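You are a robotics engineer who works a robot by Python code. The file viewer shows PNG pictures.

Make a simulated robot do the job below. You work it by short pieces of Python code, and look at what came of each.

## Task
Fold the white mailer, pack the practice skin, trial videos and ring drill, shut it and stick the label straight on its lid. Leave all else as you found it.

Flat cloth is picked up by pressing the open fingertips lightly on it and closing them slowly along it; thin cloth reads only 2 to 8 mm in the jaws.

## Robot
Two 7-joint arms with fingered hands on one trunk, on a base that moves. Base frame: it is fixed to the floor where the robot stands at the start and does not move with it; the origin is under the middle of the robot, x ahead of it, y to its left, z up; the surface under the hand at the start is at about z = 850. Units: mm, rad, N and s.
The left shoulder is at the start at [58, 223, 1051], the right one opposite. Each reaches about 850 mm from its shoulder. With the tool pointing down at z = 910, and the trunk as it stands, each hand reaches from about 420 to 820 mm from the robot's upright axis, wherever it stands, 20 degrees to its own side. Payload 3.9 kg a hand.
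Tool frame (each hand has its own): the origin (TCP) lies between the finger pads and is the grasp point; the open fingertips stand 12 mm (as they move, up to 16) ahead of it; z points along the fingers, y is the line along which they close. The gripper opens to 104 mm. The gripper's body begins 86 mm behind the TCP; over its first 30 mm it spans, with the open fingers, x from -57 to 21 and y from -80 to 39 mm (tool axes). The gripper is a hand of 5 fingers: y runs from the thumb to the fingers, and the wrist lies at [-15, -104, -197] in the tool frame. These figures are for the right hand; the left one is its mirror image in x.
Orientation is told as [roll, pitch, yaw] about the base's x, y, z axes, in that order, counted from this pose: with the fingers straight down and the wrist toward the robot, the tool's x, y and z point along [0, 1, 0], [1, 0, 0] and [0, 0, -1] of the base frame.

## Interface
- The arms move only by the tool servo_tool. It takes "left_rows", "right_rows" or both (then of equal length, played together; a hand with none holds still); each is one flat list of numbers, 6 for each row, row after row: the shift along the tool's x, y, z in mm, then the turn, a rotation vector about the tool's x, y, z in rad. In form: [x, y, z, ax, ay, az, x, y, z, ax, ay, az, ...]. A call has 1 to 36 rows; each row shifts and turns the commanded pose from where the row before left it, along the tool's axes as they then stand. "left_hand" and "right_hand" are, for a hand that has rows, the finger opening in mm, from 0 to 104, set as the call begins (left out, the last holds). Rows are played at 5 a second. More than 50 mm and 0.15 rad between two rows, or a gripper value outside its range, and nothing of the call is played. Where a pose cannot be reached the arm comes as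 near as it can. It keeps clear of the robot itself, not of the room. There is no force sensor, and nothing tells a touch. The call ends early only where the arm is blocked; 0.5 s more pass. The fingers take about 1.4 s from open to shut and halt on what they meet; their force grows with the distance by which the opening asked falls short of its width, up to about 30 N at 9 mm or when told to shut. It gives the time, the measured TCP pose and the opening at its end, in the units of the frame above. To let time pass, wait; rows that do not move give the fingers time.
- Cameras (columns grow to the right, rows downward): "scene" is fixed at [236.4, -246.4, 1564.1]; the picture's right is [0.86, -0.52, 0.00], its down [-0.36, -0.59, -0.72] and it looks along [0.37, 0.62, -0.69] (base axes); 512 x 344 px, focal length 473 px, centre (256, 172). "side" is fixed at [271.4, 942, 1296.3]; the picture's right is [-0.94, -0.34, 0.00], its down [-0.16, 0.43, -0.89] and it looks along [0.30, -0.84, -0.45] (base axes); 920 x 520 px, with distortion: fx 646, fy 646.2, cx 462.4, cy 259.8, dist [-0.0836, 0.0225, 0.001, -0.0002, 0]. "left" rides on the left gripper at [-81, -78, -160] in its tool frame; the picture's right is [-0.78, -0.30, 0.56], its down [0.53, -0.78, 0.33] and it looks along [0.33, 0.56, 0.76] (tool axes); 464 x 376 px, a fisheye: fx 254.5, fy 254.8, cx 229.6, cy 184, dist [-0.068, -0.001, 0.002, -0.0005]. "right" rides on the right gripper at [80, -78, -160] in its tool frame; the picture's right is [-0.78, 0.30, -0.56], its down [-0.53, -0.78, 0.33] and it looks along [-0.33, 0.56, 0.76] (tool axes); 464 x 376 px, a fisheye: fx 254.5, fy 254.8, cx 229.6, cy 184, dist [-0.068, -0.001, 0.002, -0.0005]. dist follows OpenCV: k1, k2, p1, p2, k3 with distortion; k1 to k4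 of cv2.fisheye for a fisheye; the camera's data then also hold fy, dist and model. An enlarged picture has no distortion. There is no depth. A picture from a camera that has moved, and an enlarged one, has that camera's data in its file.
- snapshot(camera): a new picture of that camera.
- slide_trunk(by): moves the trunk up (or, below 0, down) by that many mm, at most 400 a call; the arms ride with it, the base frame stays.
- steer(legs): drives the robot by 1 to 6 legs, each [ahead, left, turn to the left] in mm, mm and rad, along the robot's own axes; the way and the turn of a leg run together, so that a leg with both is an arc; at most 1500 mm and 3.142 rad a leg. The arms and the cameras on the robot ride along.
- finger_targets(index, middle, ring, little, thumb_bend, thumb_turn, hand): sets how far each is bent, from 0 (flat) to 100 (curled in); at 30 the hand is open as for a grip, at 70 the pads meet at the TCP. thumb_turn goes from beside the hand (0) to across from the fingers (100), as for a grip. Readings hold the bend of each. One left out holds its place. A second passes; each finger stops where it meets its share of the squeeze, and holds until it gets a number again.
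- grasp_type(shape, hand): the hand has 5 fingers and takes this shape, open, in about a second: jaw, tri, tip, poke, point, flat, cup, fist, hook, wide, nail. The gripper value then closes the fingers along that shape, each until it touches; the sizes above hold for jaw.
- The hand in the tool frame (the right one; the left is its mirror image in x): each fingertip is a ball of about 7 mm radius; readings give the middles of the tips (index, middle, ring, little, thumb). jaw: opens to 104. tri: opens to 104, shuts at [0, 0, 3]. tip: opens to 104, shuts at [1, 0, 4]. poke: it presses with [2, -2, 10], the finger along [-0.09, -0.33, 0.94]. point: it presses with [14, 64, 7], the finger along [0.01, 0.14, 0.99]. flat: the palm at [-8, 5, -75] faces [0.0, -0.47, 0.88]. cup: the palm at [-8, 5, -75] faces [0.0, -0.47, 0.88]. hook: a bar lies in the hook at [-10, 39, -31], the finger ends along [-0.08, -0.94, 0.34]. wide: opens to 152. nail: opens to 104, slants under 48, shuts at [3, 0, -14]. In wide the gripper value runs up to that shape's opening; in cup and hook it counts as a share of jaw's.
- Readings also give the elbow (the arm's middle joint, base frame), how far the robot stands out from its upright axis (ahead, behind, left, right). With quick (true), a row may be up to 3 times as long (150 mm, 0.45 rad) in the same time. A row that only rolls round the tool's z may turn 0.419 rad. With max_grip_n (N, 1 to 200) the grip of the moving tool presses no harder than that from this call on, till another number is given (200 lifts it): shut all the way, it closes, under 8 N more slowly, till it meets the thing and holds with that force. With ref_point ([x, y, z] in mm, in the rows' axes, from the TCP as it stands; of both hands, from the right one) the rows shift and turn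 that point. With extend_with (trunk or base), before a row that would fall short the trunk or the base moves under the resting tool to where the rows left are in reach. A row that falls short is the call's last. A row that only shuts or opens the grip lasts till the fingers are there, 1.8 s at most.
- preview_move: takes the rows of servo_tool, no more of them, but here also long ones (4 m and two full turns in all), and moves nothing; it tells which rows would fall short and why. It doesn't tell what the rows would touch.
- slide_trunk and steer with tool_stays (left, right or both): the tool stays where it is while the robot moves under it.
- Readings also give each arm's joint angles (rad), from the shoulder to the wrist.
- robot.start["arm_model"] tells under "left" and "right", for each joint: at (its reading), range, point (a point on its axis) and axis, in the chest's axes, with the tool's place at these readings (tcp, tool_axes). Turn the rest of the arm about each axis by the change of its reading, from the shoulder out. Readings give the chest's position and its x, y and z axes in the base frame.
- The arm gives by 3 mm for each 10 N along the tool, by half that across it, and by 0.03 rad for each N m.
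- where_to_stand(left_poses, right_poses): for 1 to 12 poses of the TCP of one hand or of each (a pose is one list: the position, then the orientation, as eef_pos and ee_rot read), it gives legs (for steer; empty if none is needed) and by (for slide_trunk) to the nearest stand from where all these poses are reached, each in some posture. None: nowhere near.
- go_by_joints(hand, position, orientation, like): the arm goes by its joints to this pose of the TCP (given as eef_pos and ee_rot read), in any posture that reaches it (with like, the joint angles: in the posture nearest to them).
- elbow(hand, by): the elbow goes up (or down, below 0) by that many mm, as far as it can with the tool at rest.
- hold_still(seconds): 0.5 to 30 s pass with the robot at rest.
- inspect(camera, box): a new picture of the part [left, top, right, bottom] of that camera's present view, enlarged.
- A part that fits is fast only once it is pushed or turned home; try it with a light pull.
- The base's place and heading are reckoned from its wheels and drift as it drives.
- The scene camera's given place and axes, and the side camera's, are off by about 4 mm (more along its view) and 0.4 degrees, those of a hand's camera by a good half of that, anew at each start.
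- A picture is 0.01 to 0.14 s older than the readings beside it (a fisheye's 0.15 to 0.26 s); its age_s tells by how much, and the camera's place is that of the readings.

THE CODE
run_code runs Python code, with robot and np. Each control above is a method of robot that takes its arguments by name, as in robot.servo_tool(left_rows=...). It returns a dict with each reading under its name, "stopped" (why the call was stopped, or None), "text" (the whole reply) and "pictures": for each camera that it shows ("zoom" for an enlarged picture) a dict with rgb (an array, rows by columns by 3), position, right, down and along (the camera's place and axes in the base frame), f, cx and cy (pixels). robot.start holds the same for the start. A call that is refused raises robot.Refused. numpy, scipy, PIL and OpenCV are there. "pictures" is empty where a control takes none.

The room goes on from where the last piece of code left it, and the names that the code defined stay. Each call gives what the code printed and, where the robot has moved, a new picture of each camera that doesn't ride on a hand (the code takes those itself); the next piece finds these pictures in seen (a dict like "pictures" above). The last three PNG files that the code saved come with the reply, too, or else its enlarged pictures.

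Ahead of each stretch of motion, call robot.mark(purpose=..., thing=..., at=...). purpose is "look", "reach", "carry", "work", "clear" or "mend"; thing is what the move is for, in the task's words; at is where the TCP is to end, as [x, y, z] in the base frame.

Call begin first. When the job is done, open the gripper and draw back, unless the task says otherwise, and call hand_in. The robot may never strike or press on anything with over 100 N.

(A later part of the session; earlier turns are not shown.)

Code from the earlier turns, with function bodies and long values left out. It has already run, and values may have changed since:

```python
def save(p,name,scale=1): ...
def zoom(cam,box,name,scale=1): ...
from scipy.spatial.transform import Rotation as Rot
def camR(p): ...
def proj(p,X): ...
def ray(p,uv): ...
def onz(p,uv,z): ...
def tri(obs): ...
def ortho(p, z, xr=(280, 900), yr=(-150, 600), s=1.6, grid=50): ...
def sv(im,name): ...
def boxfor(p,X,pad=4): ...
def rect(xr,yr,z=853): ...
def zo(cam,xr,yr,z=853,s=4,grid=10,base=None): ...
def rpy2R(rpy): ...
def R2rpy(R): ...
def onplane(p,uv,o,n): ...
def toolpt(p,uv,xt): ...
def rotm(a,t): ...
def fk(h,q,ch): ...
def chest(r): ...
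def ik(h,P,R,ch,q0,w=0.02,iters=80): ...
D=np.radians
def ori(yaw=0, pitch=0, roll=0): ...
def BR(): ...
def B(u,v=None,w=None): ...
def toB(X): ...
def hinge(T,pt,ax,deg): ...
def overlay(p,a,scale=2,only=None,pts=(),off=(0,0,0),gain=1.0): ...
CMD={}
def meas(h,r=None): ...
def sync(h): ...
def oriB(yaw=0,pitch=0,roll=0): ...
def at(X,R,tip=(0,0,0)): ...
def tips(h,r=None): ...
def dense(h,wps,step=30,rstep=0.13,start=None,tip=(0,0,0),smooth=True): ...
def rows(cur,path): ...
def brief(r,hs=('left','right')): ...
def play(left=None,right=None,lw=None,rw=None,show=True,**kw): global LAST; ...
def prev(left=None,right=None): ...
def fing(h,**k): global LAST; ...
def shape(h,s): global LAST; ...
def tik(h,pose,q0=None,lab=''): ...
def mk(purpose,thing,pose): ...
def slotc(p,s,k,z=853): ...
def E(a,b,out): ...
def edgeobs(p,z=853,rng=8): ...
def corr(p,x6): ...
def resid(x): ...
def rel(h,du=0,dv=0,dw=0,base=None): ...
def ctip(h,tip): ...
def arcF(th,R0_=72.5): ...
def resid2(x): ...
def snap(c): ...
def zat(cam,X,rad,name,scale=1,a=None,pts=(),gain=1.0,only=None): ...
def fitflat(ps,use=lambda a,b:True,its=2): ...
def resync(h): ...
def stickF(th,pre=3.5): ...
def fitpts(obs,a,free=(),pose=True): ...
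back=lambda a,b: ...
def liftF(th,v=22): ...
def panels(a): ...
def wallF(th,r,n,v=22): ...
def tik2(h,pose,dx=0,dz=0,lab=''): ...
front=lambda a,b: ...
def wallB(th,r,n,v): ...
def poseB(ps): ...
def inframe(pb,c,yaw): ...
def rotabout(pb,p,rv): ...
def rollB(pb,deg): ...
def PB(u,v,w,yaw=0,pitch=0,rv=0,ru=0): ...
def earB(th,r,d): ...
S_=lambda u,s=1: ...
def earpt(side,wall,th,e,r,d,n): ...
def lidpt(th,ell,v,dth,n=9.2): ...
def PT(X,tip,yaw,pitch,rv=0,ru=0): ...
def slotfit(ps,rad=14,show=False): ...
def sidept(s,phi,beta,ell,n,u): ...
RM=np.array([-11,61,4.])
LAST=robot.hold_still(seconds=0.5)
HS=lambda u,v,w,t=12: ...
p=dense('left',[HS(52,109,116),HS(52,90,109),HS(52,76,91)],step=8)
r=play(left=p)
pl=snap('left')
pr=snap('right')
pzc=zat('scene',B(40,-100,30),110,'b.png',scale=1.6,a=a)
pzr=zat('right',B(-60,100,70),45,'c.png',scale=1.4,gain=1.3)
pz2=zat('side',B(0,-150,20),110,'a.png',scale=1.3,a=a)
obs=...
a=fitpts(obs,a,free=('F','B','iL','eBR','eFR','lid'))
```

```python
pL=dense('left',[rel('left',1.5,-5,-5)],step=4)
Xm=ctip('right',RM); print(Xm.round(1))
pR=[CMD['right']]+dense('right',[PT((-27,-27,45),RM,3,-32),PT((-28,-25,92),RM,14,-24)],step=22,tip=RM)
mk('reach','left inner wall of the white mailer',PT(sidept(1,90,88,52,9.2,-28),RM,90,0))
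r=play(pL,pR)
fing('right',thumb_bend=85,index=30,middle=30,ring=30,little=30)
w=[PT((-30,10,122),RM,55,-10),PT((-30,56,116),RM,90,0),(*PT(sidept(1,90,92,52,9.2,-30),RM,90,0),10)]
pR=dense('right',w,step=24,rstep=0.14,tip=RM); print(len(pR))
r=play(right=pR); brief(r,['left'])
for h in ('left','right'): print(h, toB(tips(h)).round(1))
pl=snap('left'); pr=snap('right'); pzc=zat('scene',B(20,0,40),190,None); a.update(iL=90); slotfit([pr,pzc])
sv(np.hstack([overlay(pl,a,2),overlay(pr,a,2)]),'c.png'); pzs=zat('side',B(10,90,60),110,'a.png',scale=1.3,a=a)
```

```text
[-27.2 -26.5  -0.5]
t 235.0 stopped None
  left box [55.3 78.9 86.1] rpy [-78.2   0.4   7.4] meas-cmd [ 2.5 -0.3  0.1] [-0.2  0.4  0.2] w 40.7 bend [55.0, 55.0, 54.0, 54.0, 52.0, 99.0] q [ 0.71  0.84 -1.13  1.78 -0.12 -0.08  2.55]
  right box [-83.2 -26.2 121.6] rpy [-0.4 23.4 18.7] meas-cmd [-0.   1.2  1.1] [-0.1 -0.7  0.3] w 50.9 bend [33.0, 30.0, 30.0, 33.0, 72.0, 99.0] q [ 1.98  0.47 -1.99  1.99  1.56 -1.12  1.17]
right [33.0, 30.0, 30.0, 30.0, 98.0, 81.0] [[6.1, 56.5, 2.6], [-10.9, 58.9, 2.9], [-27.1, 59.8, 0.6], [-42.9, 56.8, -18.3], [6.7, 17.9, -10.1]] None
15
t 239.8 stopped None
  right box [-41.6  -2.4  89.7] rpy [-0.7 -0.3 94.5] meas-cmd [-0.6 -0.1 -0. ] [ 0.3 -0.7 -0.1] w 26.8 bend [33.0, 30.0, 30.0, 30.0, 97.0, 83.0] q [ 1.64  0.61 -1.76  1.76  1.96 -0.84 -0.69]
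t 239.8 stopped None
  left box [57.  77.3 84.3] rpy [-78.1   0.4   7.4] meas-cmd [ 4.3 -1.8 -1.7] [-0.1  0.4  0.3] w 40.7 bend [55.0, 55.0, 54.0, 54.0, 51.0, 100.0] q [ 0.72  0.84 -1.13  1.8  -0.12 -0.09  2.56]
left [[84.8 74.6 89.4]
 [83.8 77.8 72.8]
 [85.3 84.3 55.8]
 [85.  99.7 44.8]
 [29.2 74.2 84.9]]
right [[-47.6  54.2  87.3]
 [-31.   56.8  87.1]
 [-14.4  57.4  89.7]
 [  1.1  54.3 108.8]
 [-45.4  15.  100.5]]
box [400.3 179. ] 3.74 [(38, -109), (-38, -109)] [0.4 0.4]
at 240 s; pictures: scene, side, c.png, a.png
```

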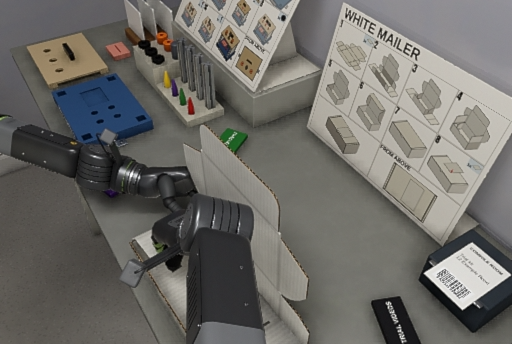

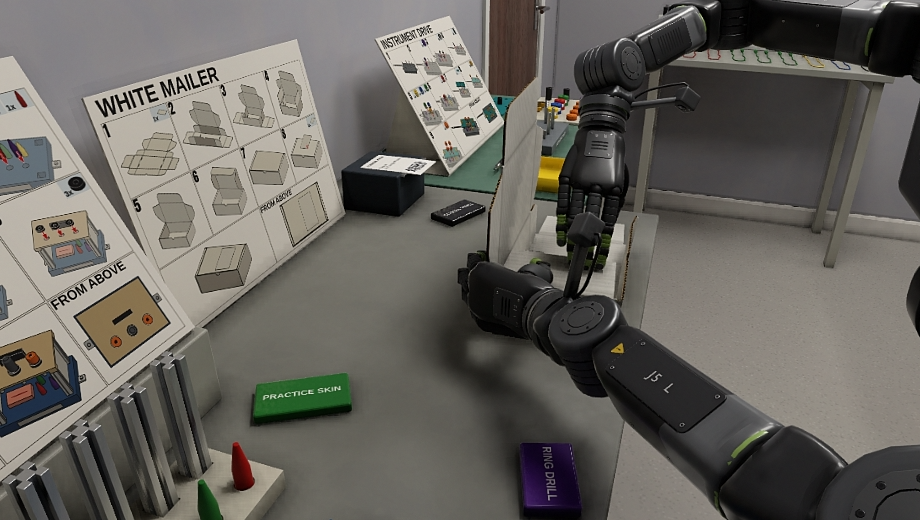

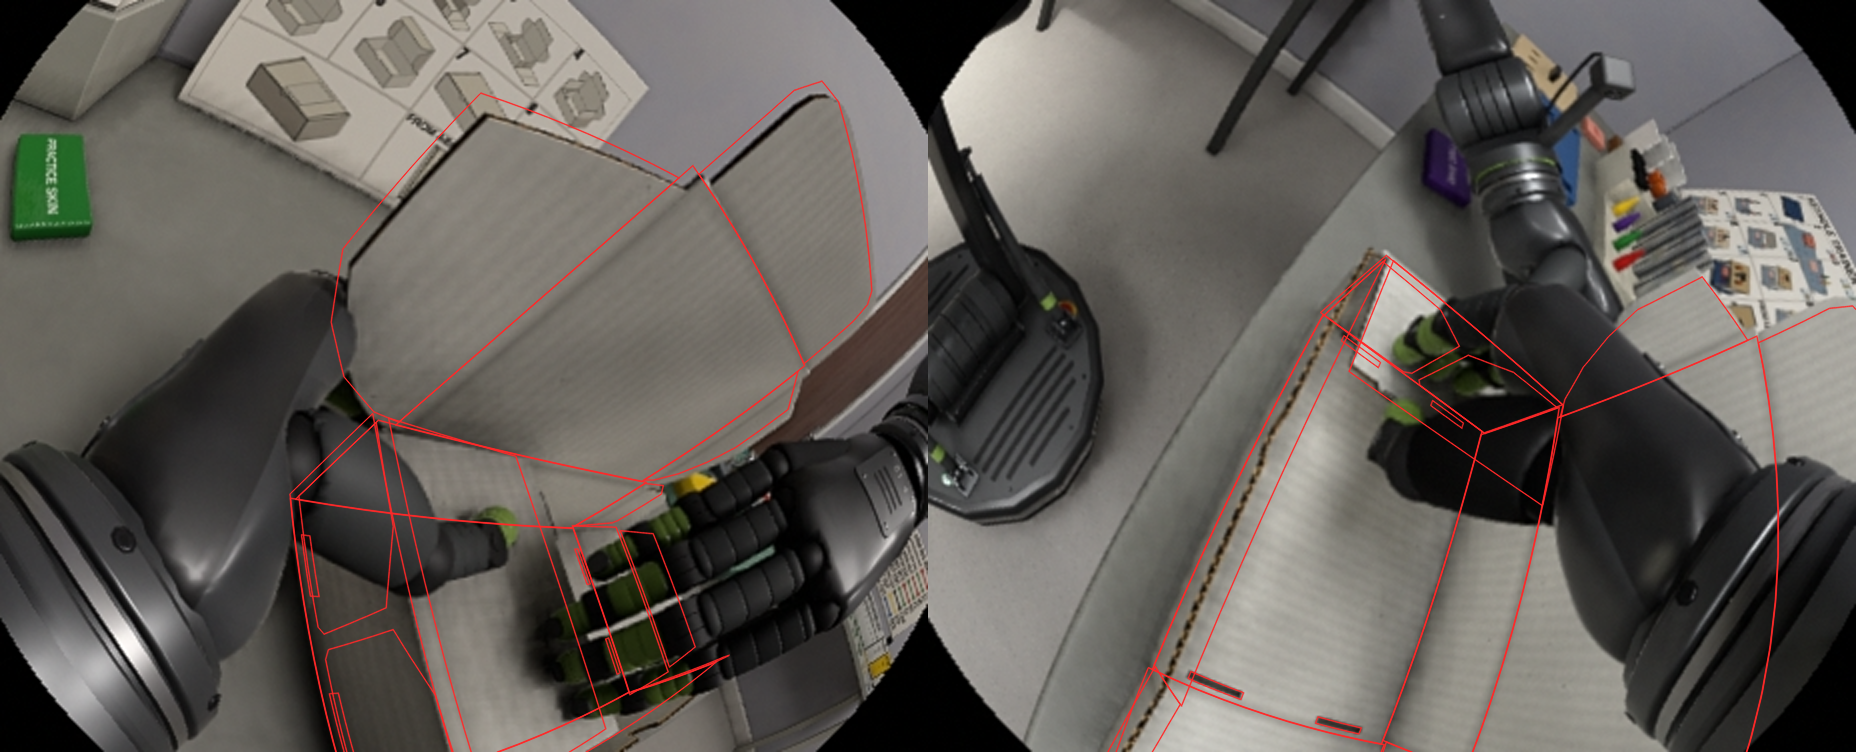

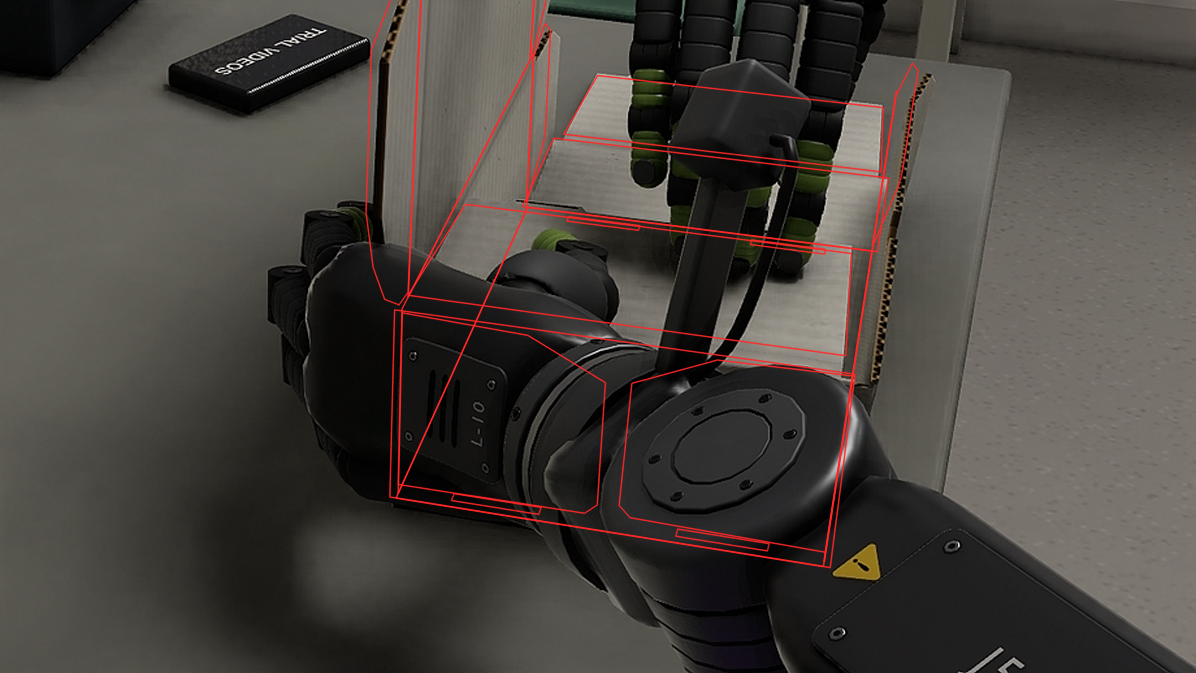

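```python
def HY(X,tip,g,t=12):
    Rm=BR()@Rot.from_euler('z',-D(g)).as_matrix()@Rot.from_rotvec([-D(90-t),0,0]).as_matrix()@ori(0,0,0); return at(B(X),Rm,tip)
LTH=np.array([0,-56,2.]); LIX=np.array([-6,54,3.])
w=[HY((-18,108,90),LTH,4),HY((-28,132,86),LTH,10),HY((-30,131,66),LTH,12),HY((-30,124.5,58),LTH,12)]
for p in w: print(toB(p[0]+p[1]@LIX).round(1),toB(p[0]).round(1))
pL=dense('left',w,step=12,tip=LTH); print(len(pL)); rr=prev(left=pL)
if 'every row is in reach' in rr['text']:
    mk('work','left side wall of the white mailer',pL[-1])
    r=play(left=pL,lw=96); brief(r,['right'])
    for h in ('left','right'): print(h, toB(tips(h)).round(1))
    pl=snap('left'); pr=snap('right'); a.update(F=80,B=87); slotfit([pr])
    sv(np.hstack([overlay(pl,a,2),overlay(pr,a,2)]),'c.png'); pzs=zat('side',B(10,90,60),110,'a.png',scale=1.3,a=a)
```

```text
[91.6 98.1 95.7] [ 38.  106.   90.4]
[ 79.9 110.7  91.7] [ 27.5 124.2  86.4]
[ 77.1 106.   71.7] [ 25.2 121.3  66.4]
[77.1 99.5 63.7] [ 25.2 114.8  58.4]
9
every row is in reach
left fingertips at the last pose, as now bent (base frame): [[445.0, 286.0, 913.0], [446.0, 290.0, 897.0], [448.0, 295.0, 880.0], [452.0, 310.0, 868.0], [391.0, 296.0, 909.0]]
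t 242.9 stopped None
  left box [ 27.2 115.2  58.2] rpy [-78.    0.1  -7.8] meas-cmd [ 2.   0.4 -0.2] [0.  0.1 0.4] w 92.1 bend [33.0, 34.0, 33.0, 34.0, 35.0, 98.0] q [ 0.82  0.91 -1.29  1.62 -0.1   0.35  2.54]
t 242.9 stopped None
  right box [-41.8   4.4  89.8] rpy [-0.7 -0.3 94.5] meas-cmd [-0.6 -0.2  0.1] [ 0.3 -0.7 -0.1] w 31.7 bend [29.0, 30.0, 30.0, 30.0, 97.0, 83.0] q [ 1.64  0.61 -1.76  1.76  1.96 -0.84 -0.69]
left [[ 81.5  99.8  63.5]
 [ 81.3 102.5  47. ]
 [ 81.9 110.1  30.7]
 [ 85.4 130.7  20. ]
 [-27.9 124.5  57.3]]
right [[-49.4  65.4  88.7]
 [-31.5  63.7  86.8]
 [-15.5  64.5  89.8]
 [  0.1  61.6 108.9]
 [-45.9  21.7 100.6]]
too few slots [((-38, -109), (np.float64(-37.321174377224196), np.float64(-114.44395017793595)))]
at 243 s; pictures: scene, side, c.png, a.png
```

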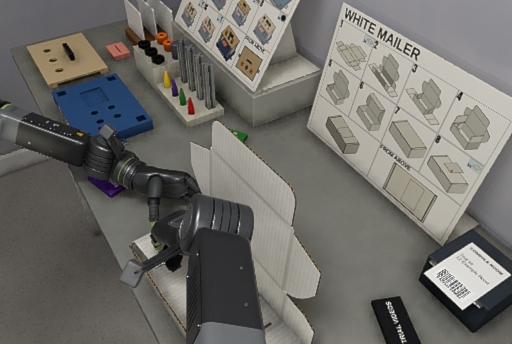

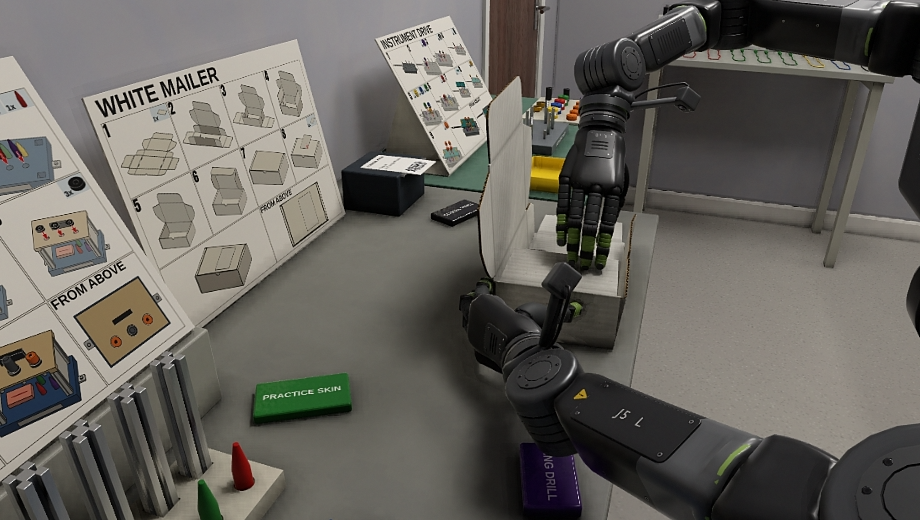

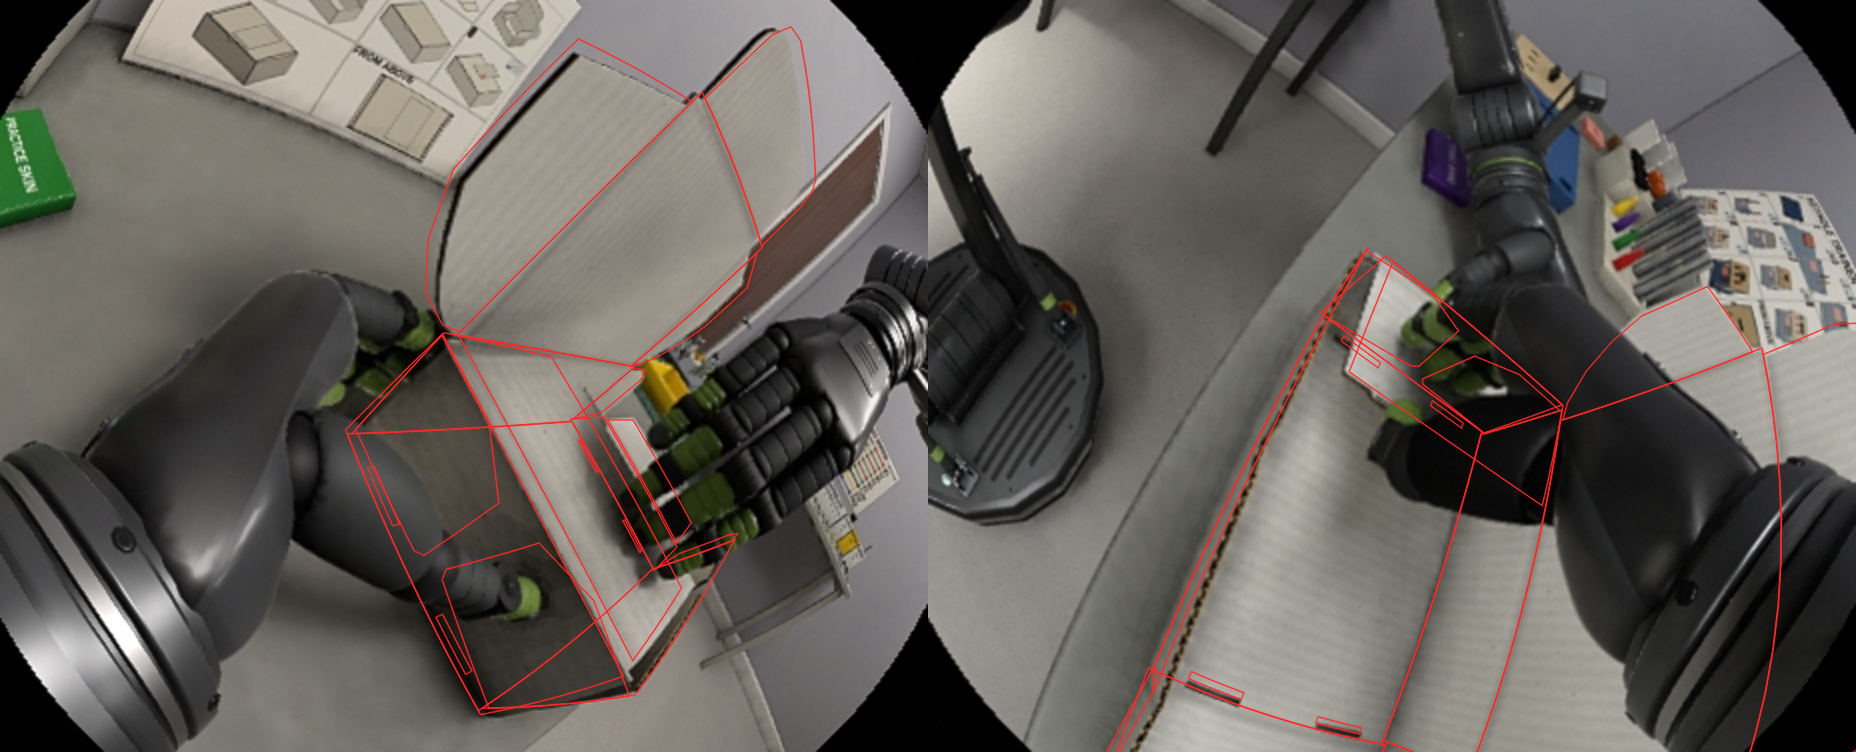

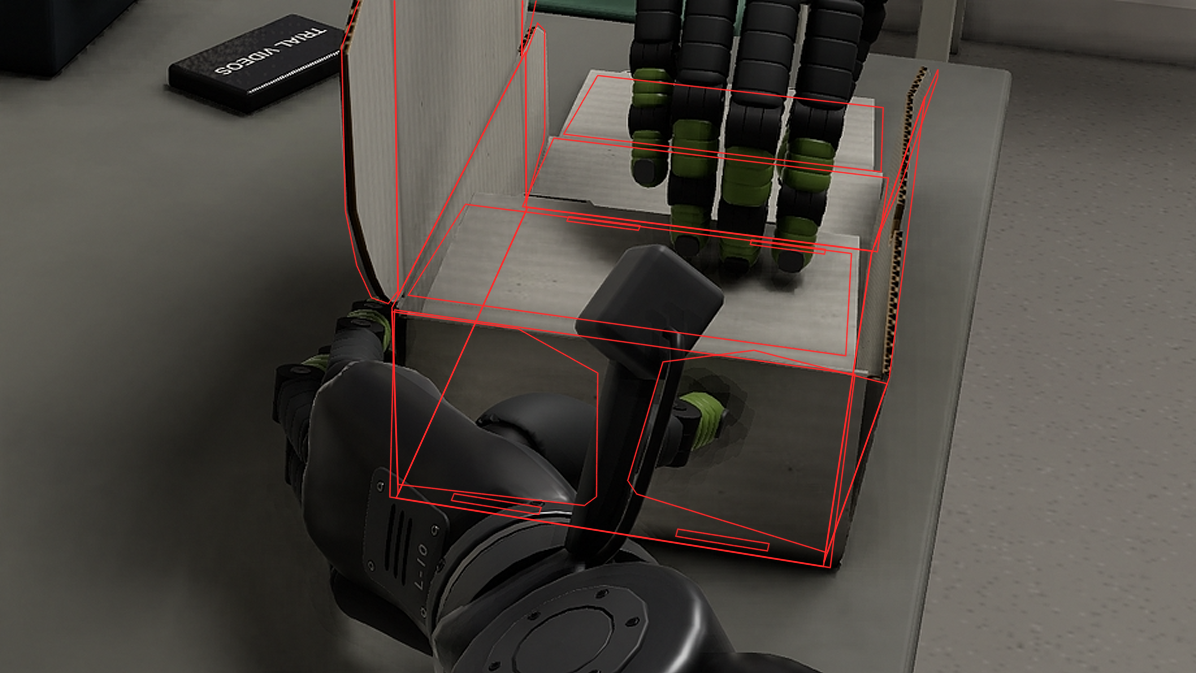

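```python
w=[PT(sidept(1,90,be,el,9.2,-30),RM,90,pt) for be,el,pt in [(105,48,3),(125,48,10),(150,48,18),(170,48,22),(180,48,23)]]
w.append(PT(sidept(1,90,180,48,9.2,-30)+[0,4,-1],RM,90,23))
pR=dense('right',w,step=8,tip=RM); print(len(pR)); rr=prev(right=pR)
if 'every row is in reach' in rr['text']:
    mk('work','left inner wall of the white mailer',pR[-1])
    r=play(right=pR); brief(r,['left'])
    for h in ('left','right'): print(h, toB(tips(h)).round(1))
    pl=snap('left'); pr=snap('right'); a.update(F=85,B=87,iL=178); pzc=zat('scene',B(20,0,40),190,None); slotfit([pr,pzc])
    sv(np.hstack([overlay(pl,a,2),overlay(pr,a,2)]),'c.png'); pzs=zat('side',B(10,90,50),100,'a.png',scale=1.3,a=a)
    pzr=zat('right',B(-40,108,25),55,'b.png',scale=1.5,gain=1.5)
```

```text
16
every row is in reach
right fingertips at the last pose, as now bent (base frame): [[347.0, 277.0, 877.0], [364.0, 279.0, 875.0], [380.0, 280.0, 879.0], [396.0, 271.0, 896.0], [352.0, 234.0, 872.0]]
t 246.8 stopped None
  right box [-38.5  40.8   7.9] rpy [ -0.8 -23.9  93.9] meas-cmd [ 2.5 -5.7  2.6] [ 1.  -0.7 -0.2] w 27.2 bend [31.0, 34.0, 31.0, 30.0, 97.0, 83.0] q [ 1.14  0.63 -1.51  1.59  2.2  -0.67 -1.26]
t 246.8 stopped None
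  left box [ 28.1 119.3  57.3] rpy [-77.8   0.   -8.5] meas-cmd [ 2.9  4.5 -1.1] [ 0.2 -0.  -0.2] w 93.1 bend [33.0, 34.0, 33.0, 34.0, 36.0, 98.0] q [ 0.83  0.91 -1.29  1.59 -0.1   0.39  2.54]
left [[ 79.4 102.3  61.6]
 [ 82.1 105.9  46.1]
 [ 82.9 113.6  29.9]
 [ 86.6 134.2  19.2]
 [-27.9 130.2  54.9]]
right [[-46.5  94.7  27.2]
 [-24.6  91.7  22.8]
 [-12.3  94.8  31.4]
 [  4.   85.2  48.2]
 [-42.4  52.4  24.8]]
too few slots []
at 248 s; pictures: scene, side, c.png, a.png, b.png
```

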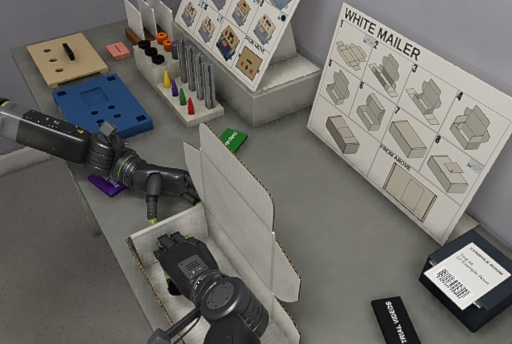

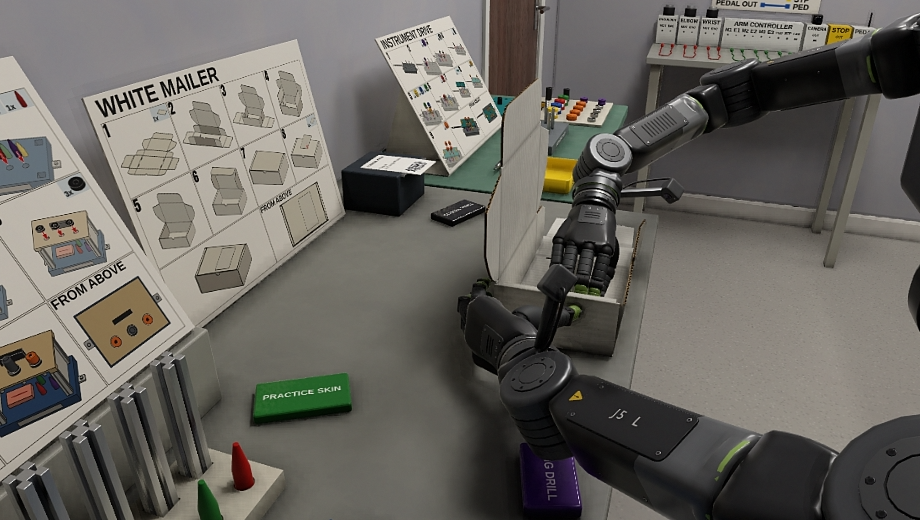

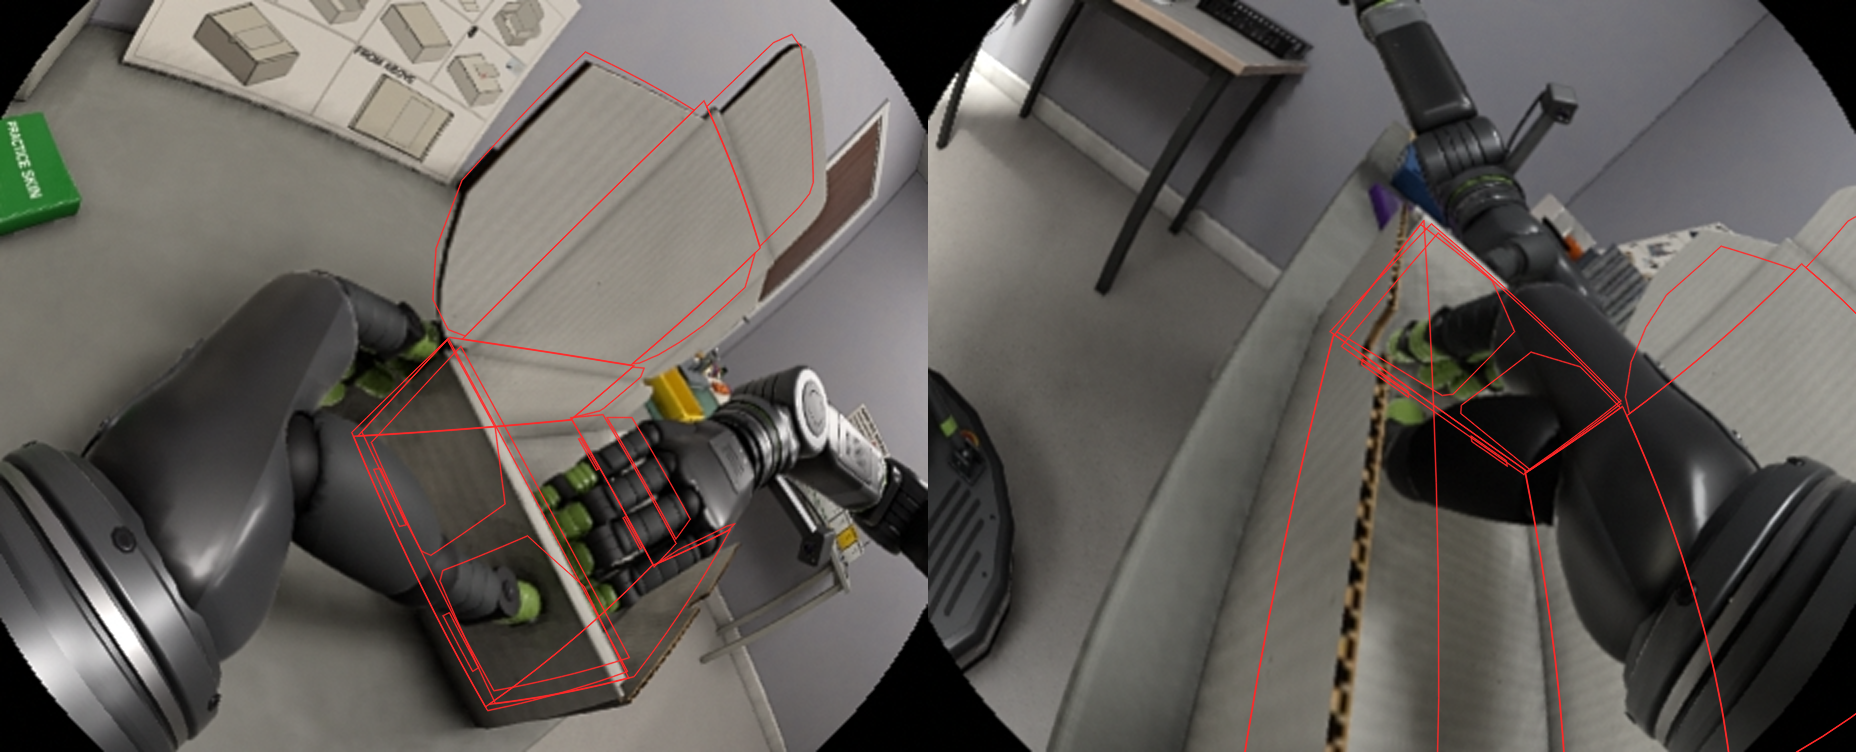

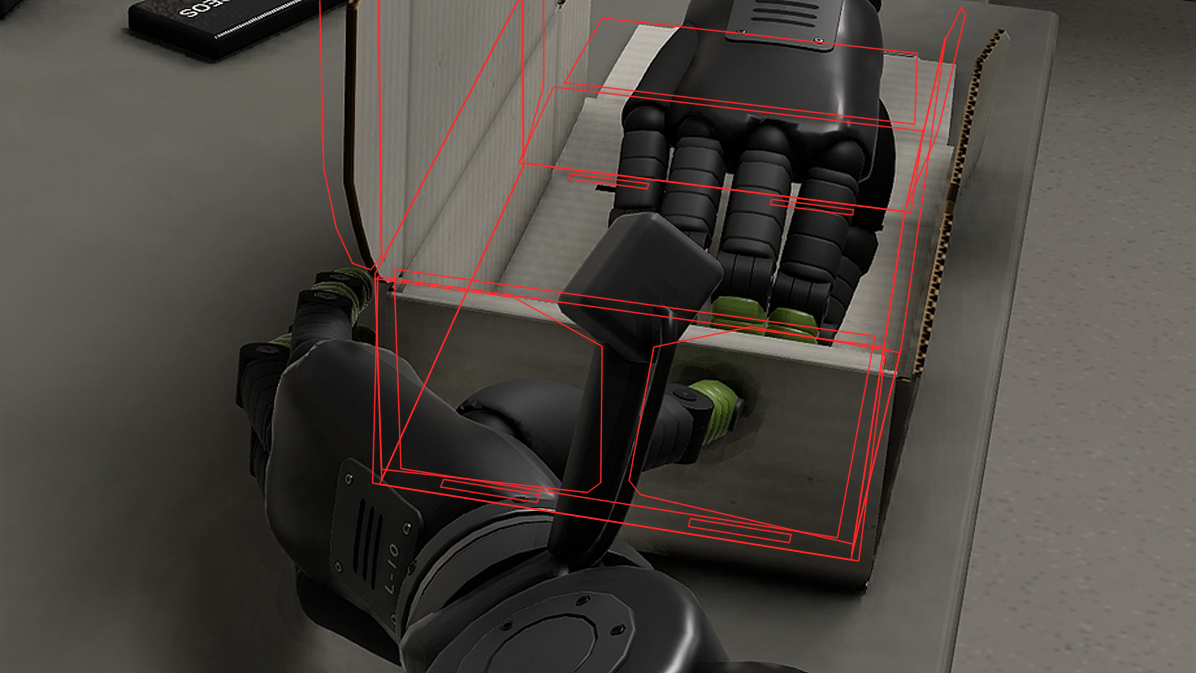

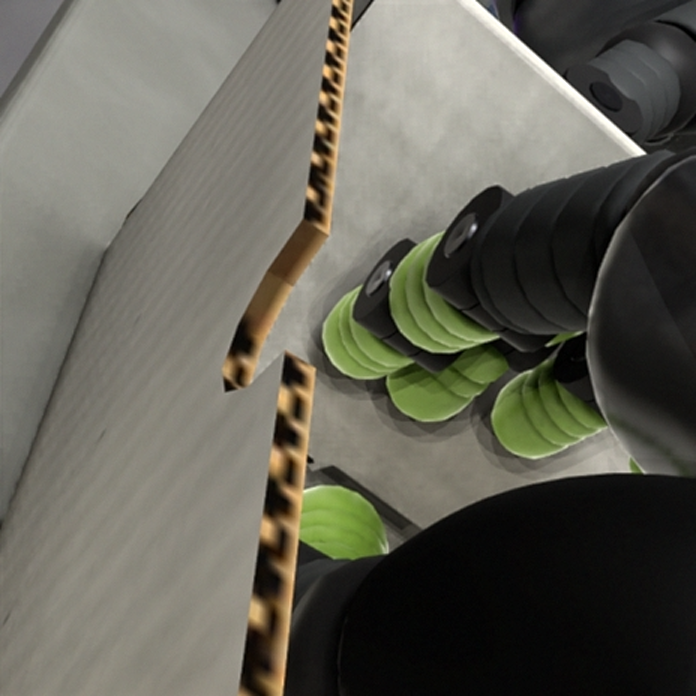

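```python
ps=snap('scene'); pd=snap('side'); pl=snap('left'); pr=snap('right')
```

```text
at 248 s; pictures: none, as the robot has not moved
```

```python
z1=zat('scene',B(0,0,40),190,'s1.png',scale=2)
z2=zat('side',B(0,0,60),200,'s2.png',scale=1)
im=np.hstack([overlay(pl,None,2),overlay(pr,None,2)]); sv(im,'s3.png')
slotfit([z1,z2,pl,pr])
```

```text
too few slots []
at 248 s; pictures: s1.png, s2.png, s3.png
```

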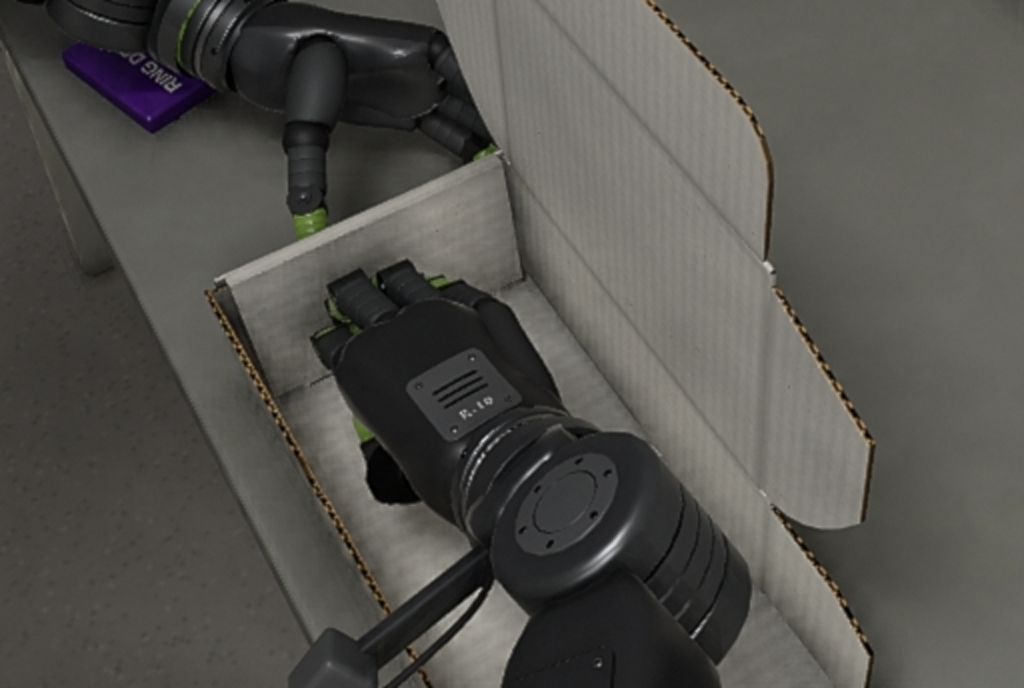

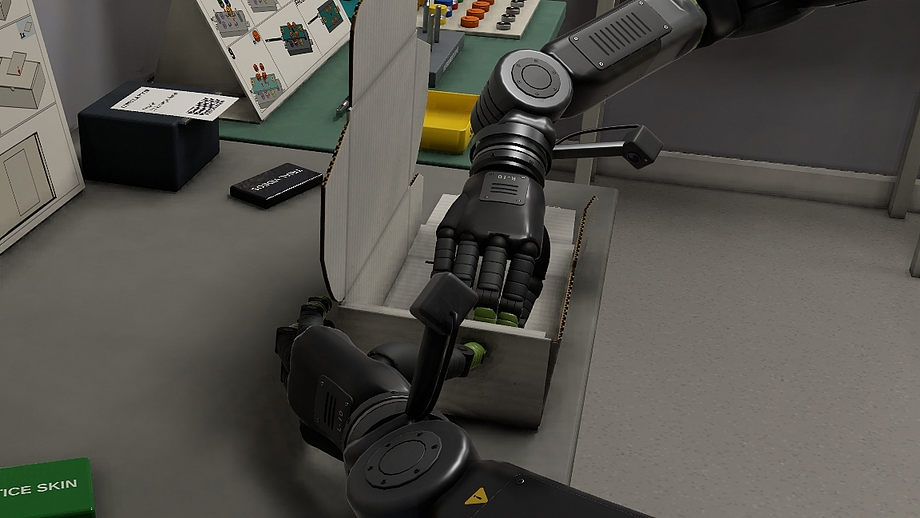

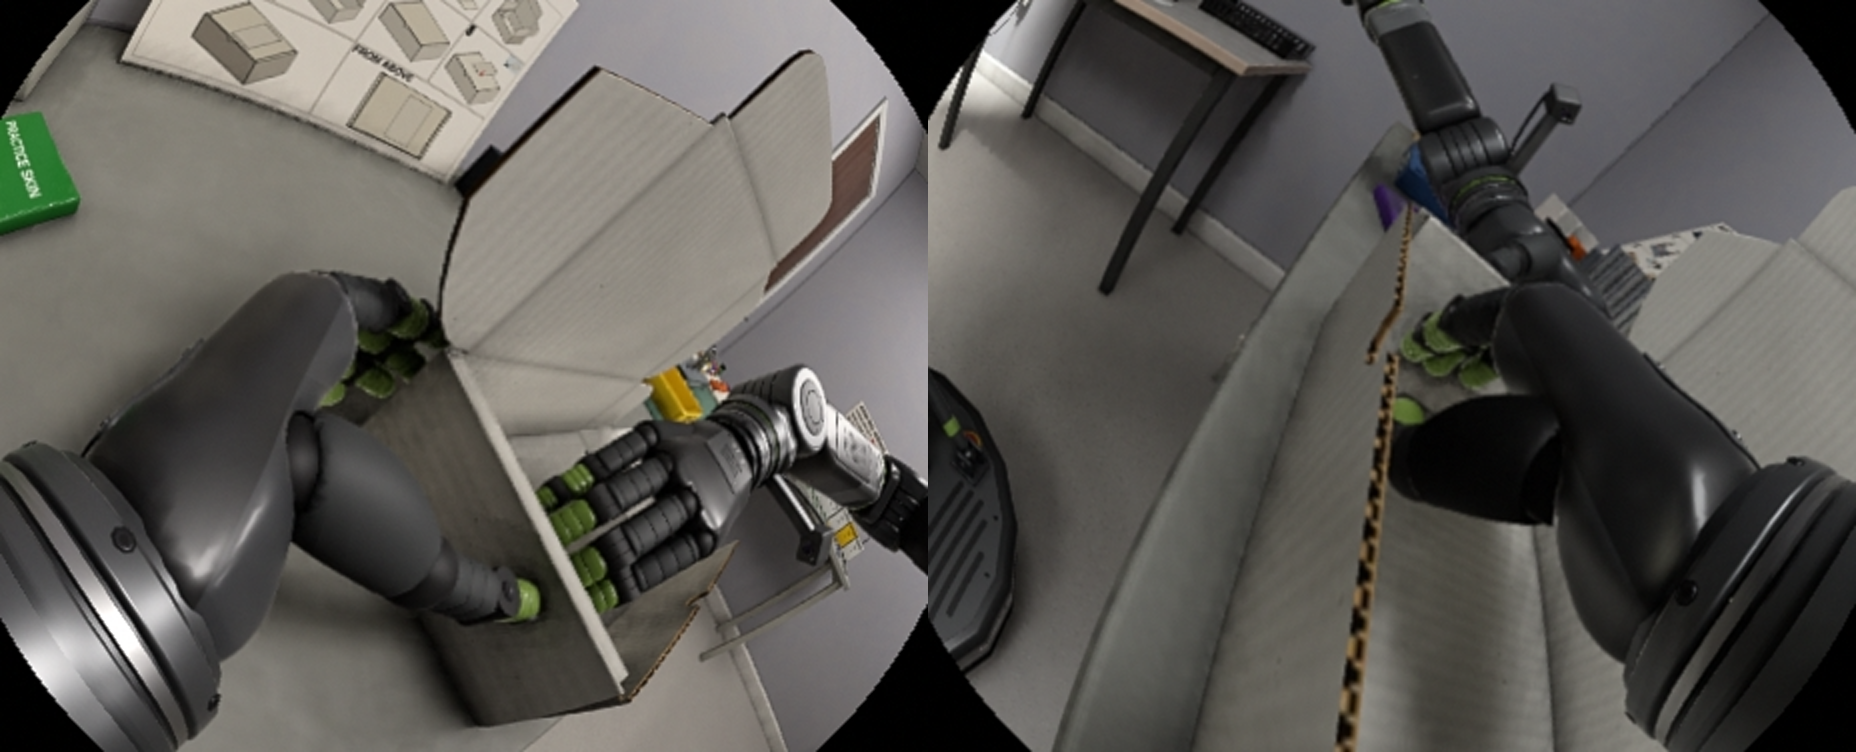

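```python
print(LAST['text'][:1500])
z3=zat('scene',B(-38,109,10),60,'s1.png',scale=2,gain=1.3)
z4=zat('scene',B(45,109,20),60,'s2.png',scale=2,gain=1.3)
z5=zat('scene',B(0,-130,0),150,'s3.png',scale=2,a=a)
```

```text
t: 246.8
left_eef_pos: [420.6, 299.8, 907.6]
left_ee_rot: [-1.358, 0.0, -0.148]
left_width: 93.1
left_shape: jaw
left_bend: [33.0, 34.0, 33.0, 34.0, 36.0, 98.0]
left_fingertips: [[-5.4, 53.7, 4.7], [10.6, 55.6, 3.9], [28.1, 54.7, -0.1], [42.9, 54.0, -18.3], [2.1, -57.1, 1.7]]
left_joint angles: [0.829, 0.906, -1.295, 1.588, -0.099, 0.386, 2.545]
left_elbow: [119.5, 676.1, 1042.5]
right_eef_pos: [359.2, 217.2, 858.2]
right_ee_rot: [-0.014, -0.418, 1.639]
right_width: 27.2
right_shape: fingers
right_bend: [31.0, 34.0, 31.0, 30.0, 97.0, 83.0]
right_fingertips: [[7.9, 57.1, 4.1], [-14.0, 52.5, 7.2], [-26.4, 58.8, 0.8], [-42.9, 56.8, -18.3], [3.7, 17.4, -10.8]]
right_joint angles: [1.136, 0.632, -1.515, 1.588, 2.199, -0.665, -1.26]
right_elbow: [201.7, -193.9, 1065.7]
right joints allow a turn about the tool's z of: [1.047, -2.443]
trunk travel left (down, up): [-305.0, 86.0]
robot x, y, heading: [-64.7, 210.3, -0.001]
stands out: [562.0, 364.0, 543.0, 469.0]
chest position: [-82.0, 209.6, 1190.7]
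chest axes: [[0.9996, -0.0016, -0.0292], [0.0016, 1.0, -0.0003], [0.0292, 0.0002, 0.9996]]
at 248 s; pictures: s1.png, s2.png, s3.png
```

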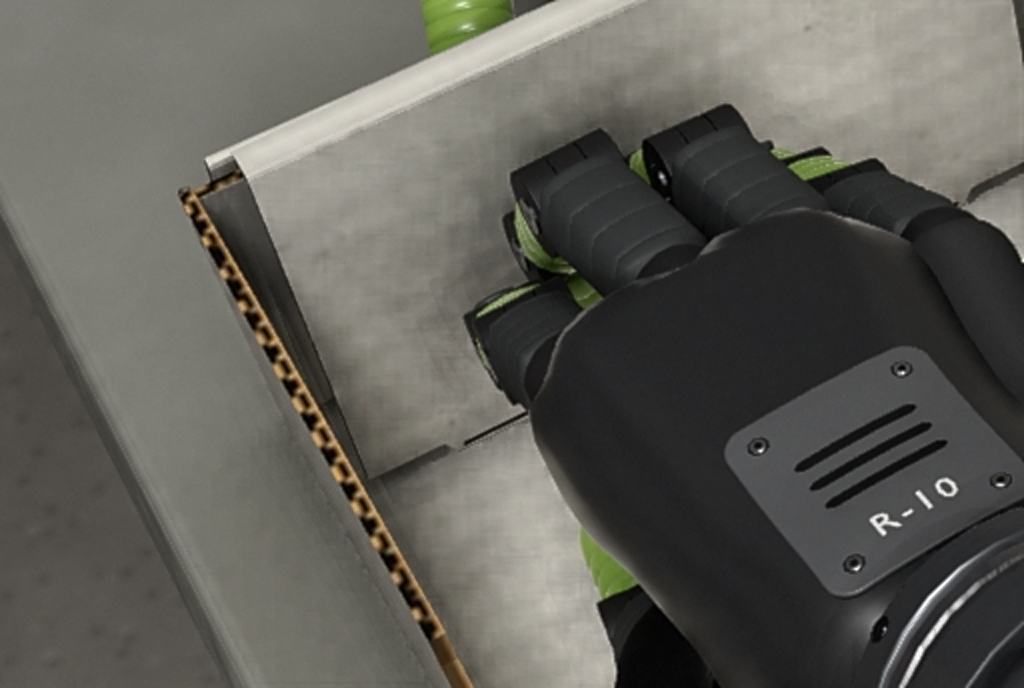

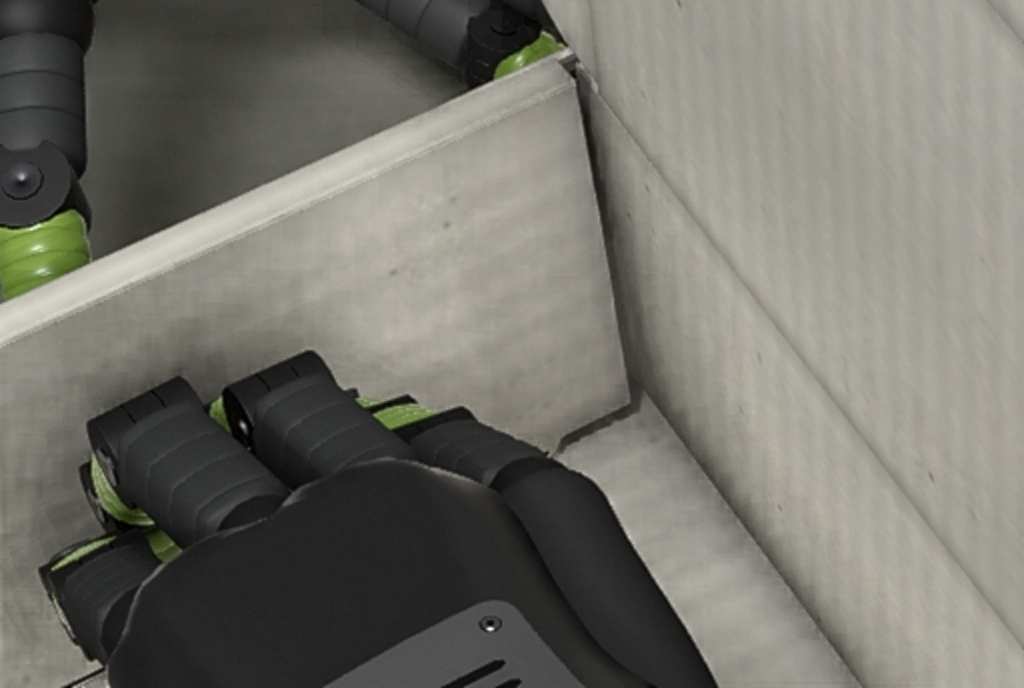

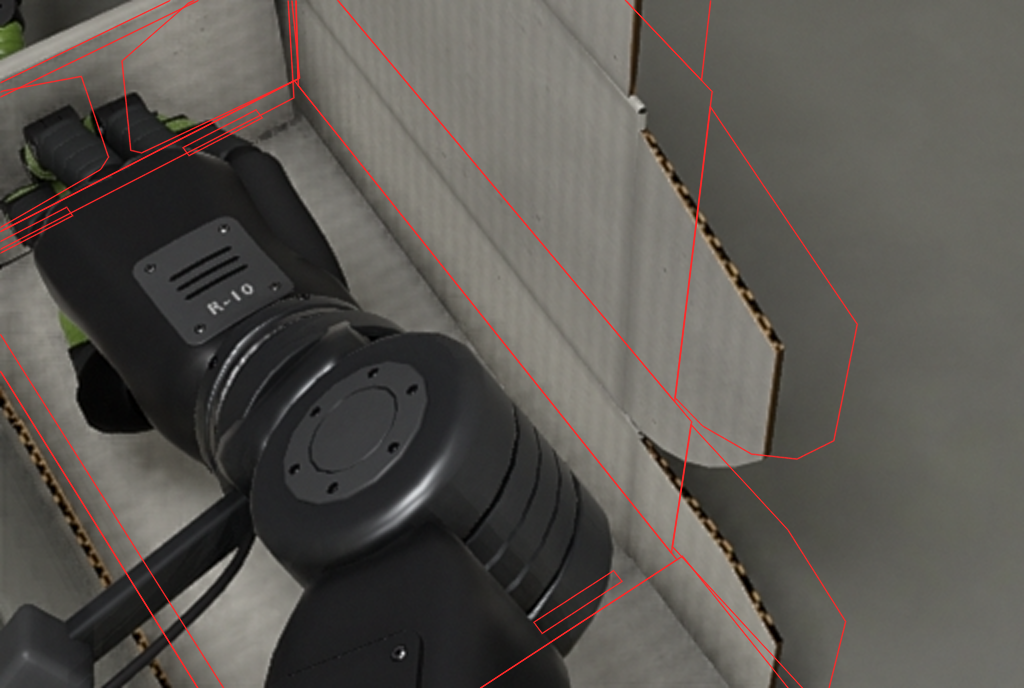

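```python
z6=zat('side',B(0,115,40),95,'s1.png',scale=1,gain=1.5)
z7=zat('side',B(0,-170,0),130,'s2.png',scale=1,gain=1.1)
h2=lambda x,y:(x/2,y/2)
a2=fitpts([(z3,h2(368,477),None,(-66,107,4.5)),(z4,h2(630,402),None,(66,107,4.5)),(z3,h2(243,175),None,(-69,107,74)),(z4,h2(575,78),None,(69,107,74)),
 (z2,(551,339),None,(-73,117.5,74.5)),(z2,(338,307),None,(73,117.5,74.5)),(z2,(538,430),None,(-73,117.5,1))],a,[],True)
sv(overlay(z1,a,2),'s3.png')
```

```text
box [392.  181.9] 1.63 {} [7.4 7.2 4.8 5.3 2.2 3.7 2.1]
at 248 s; pictures: s1.png, s2.png, s3.png
```

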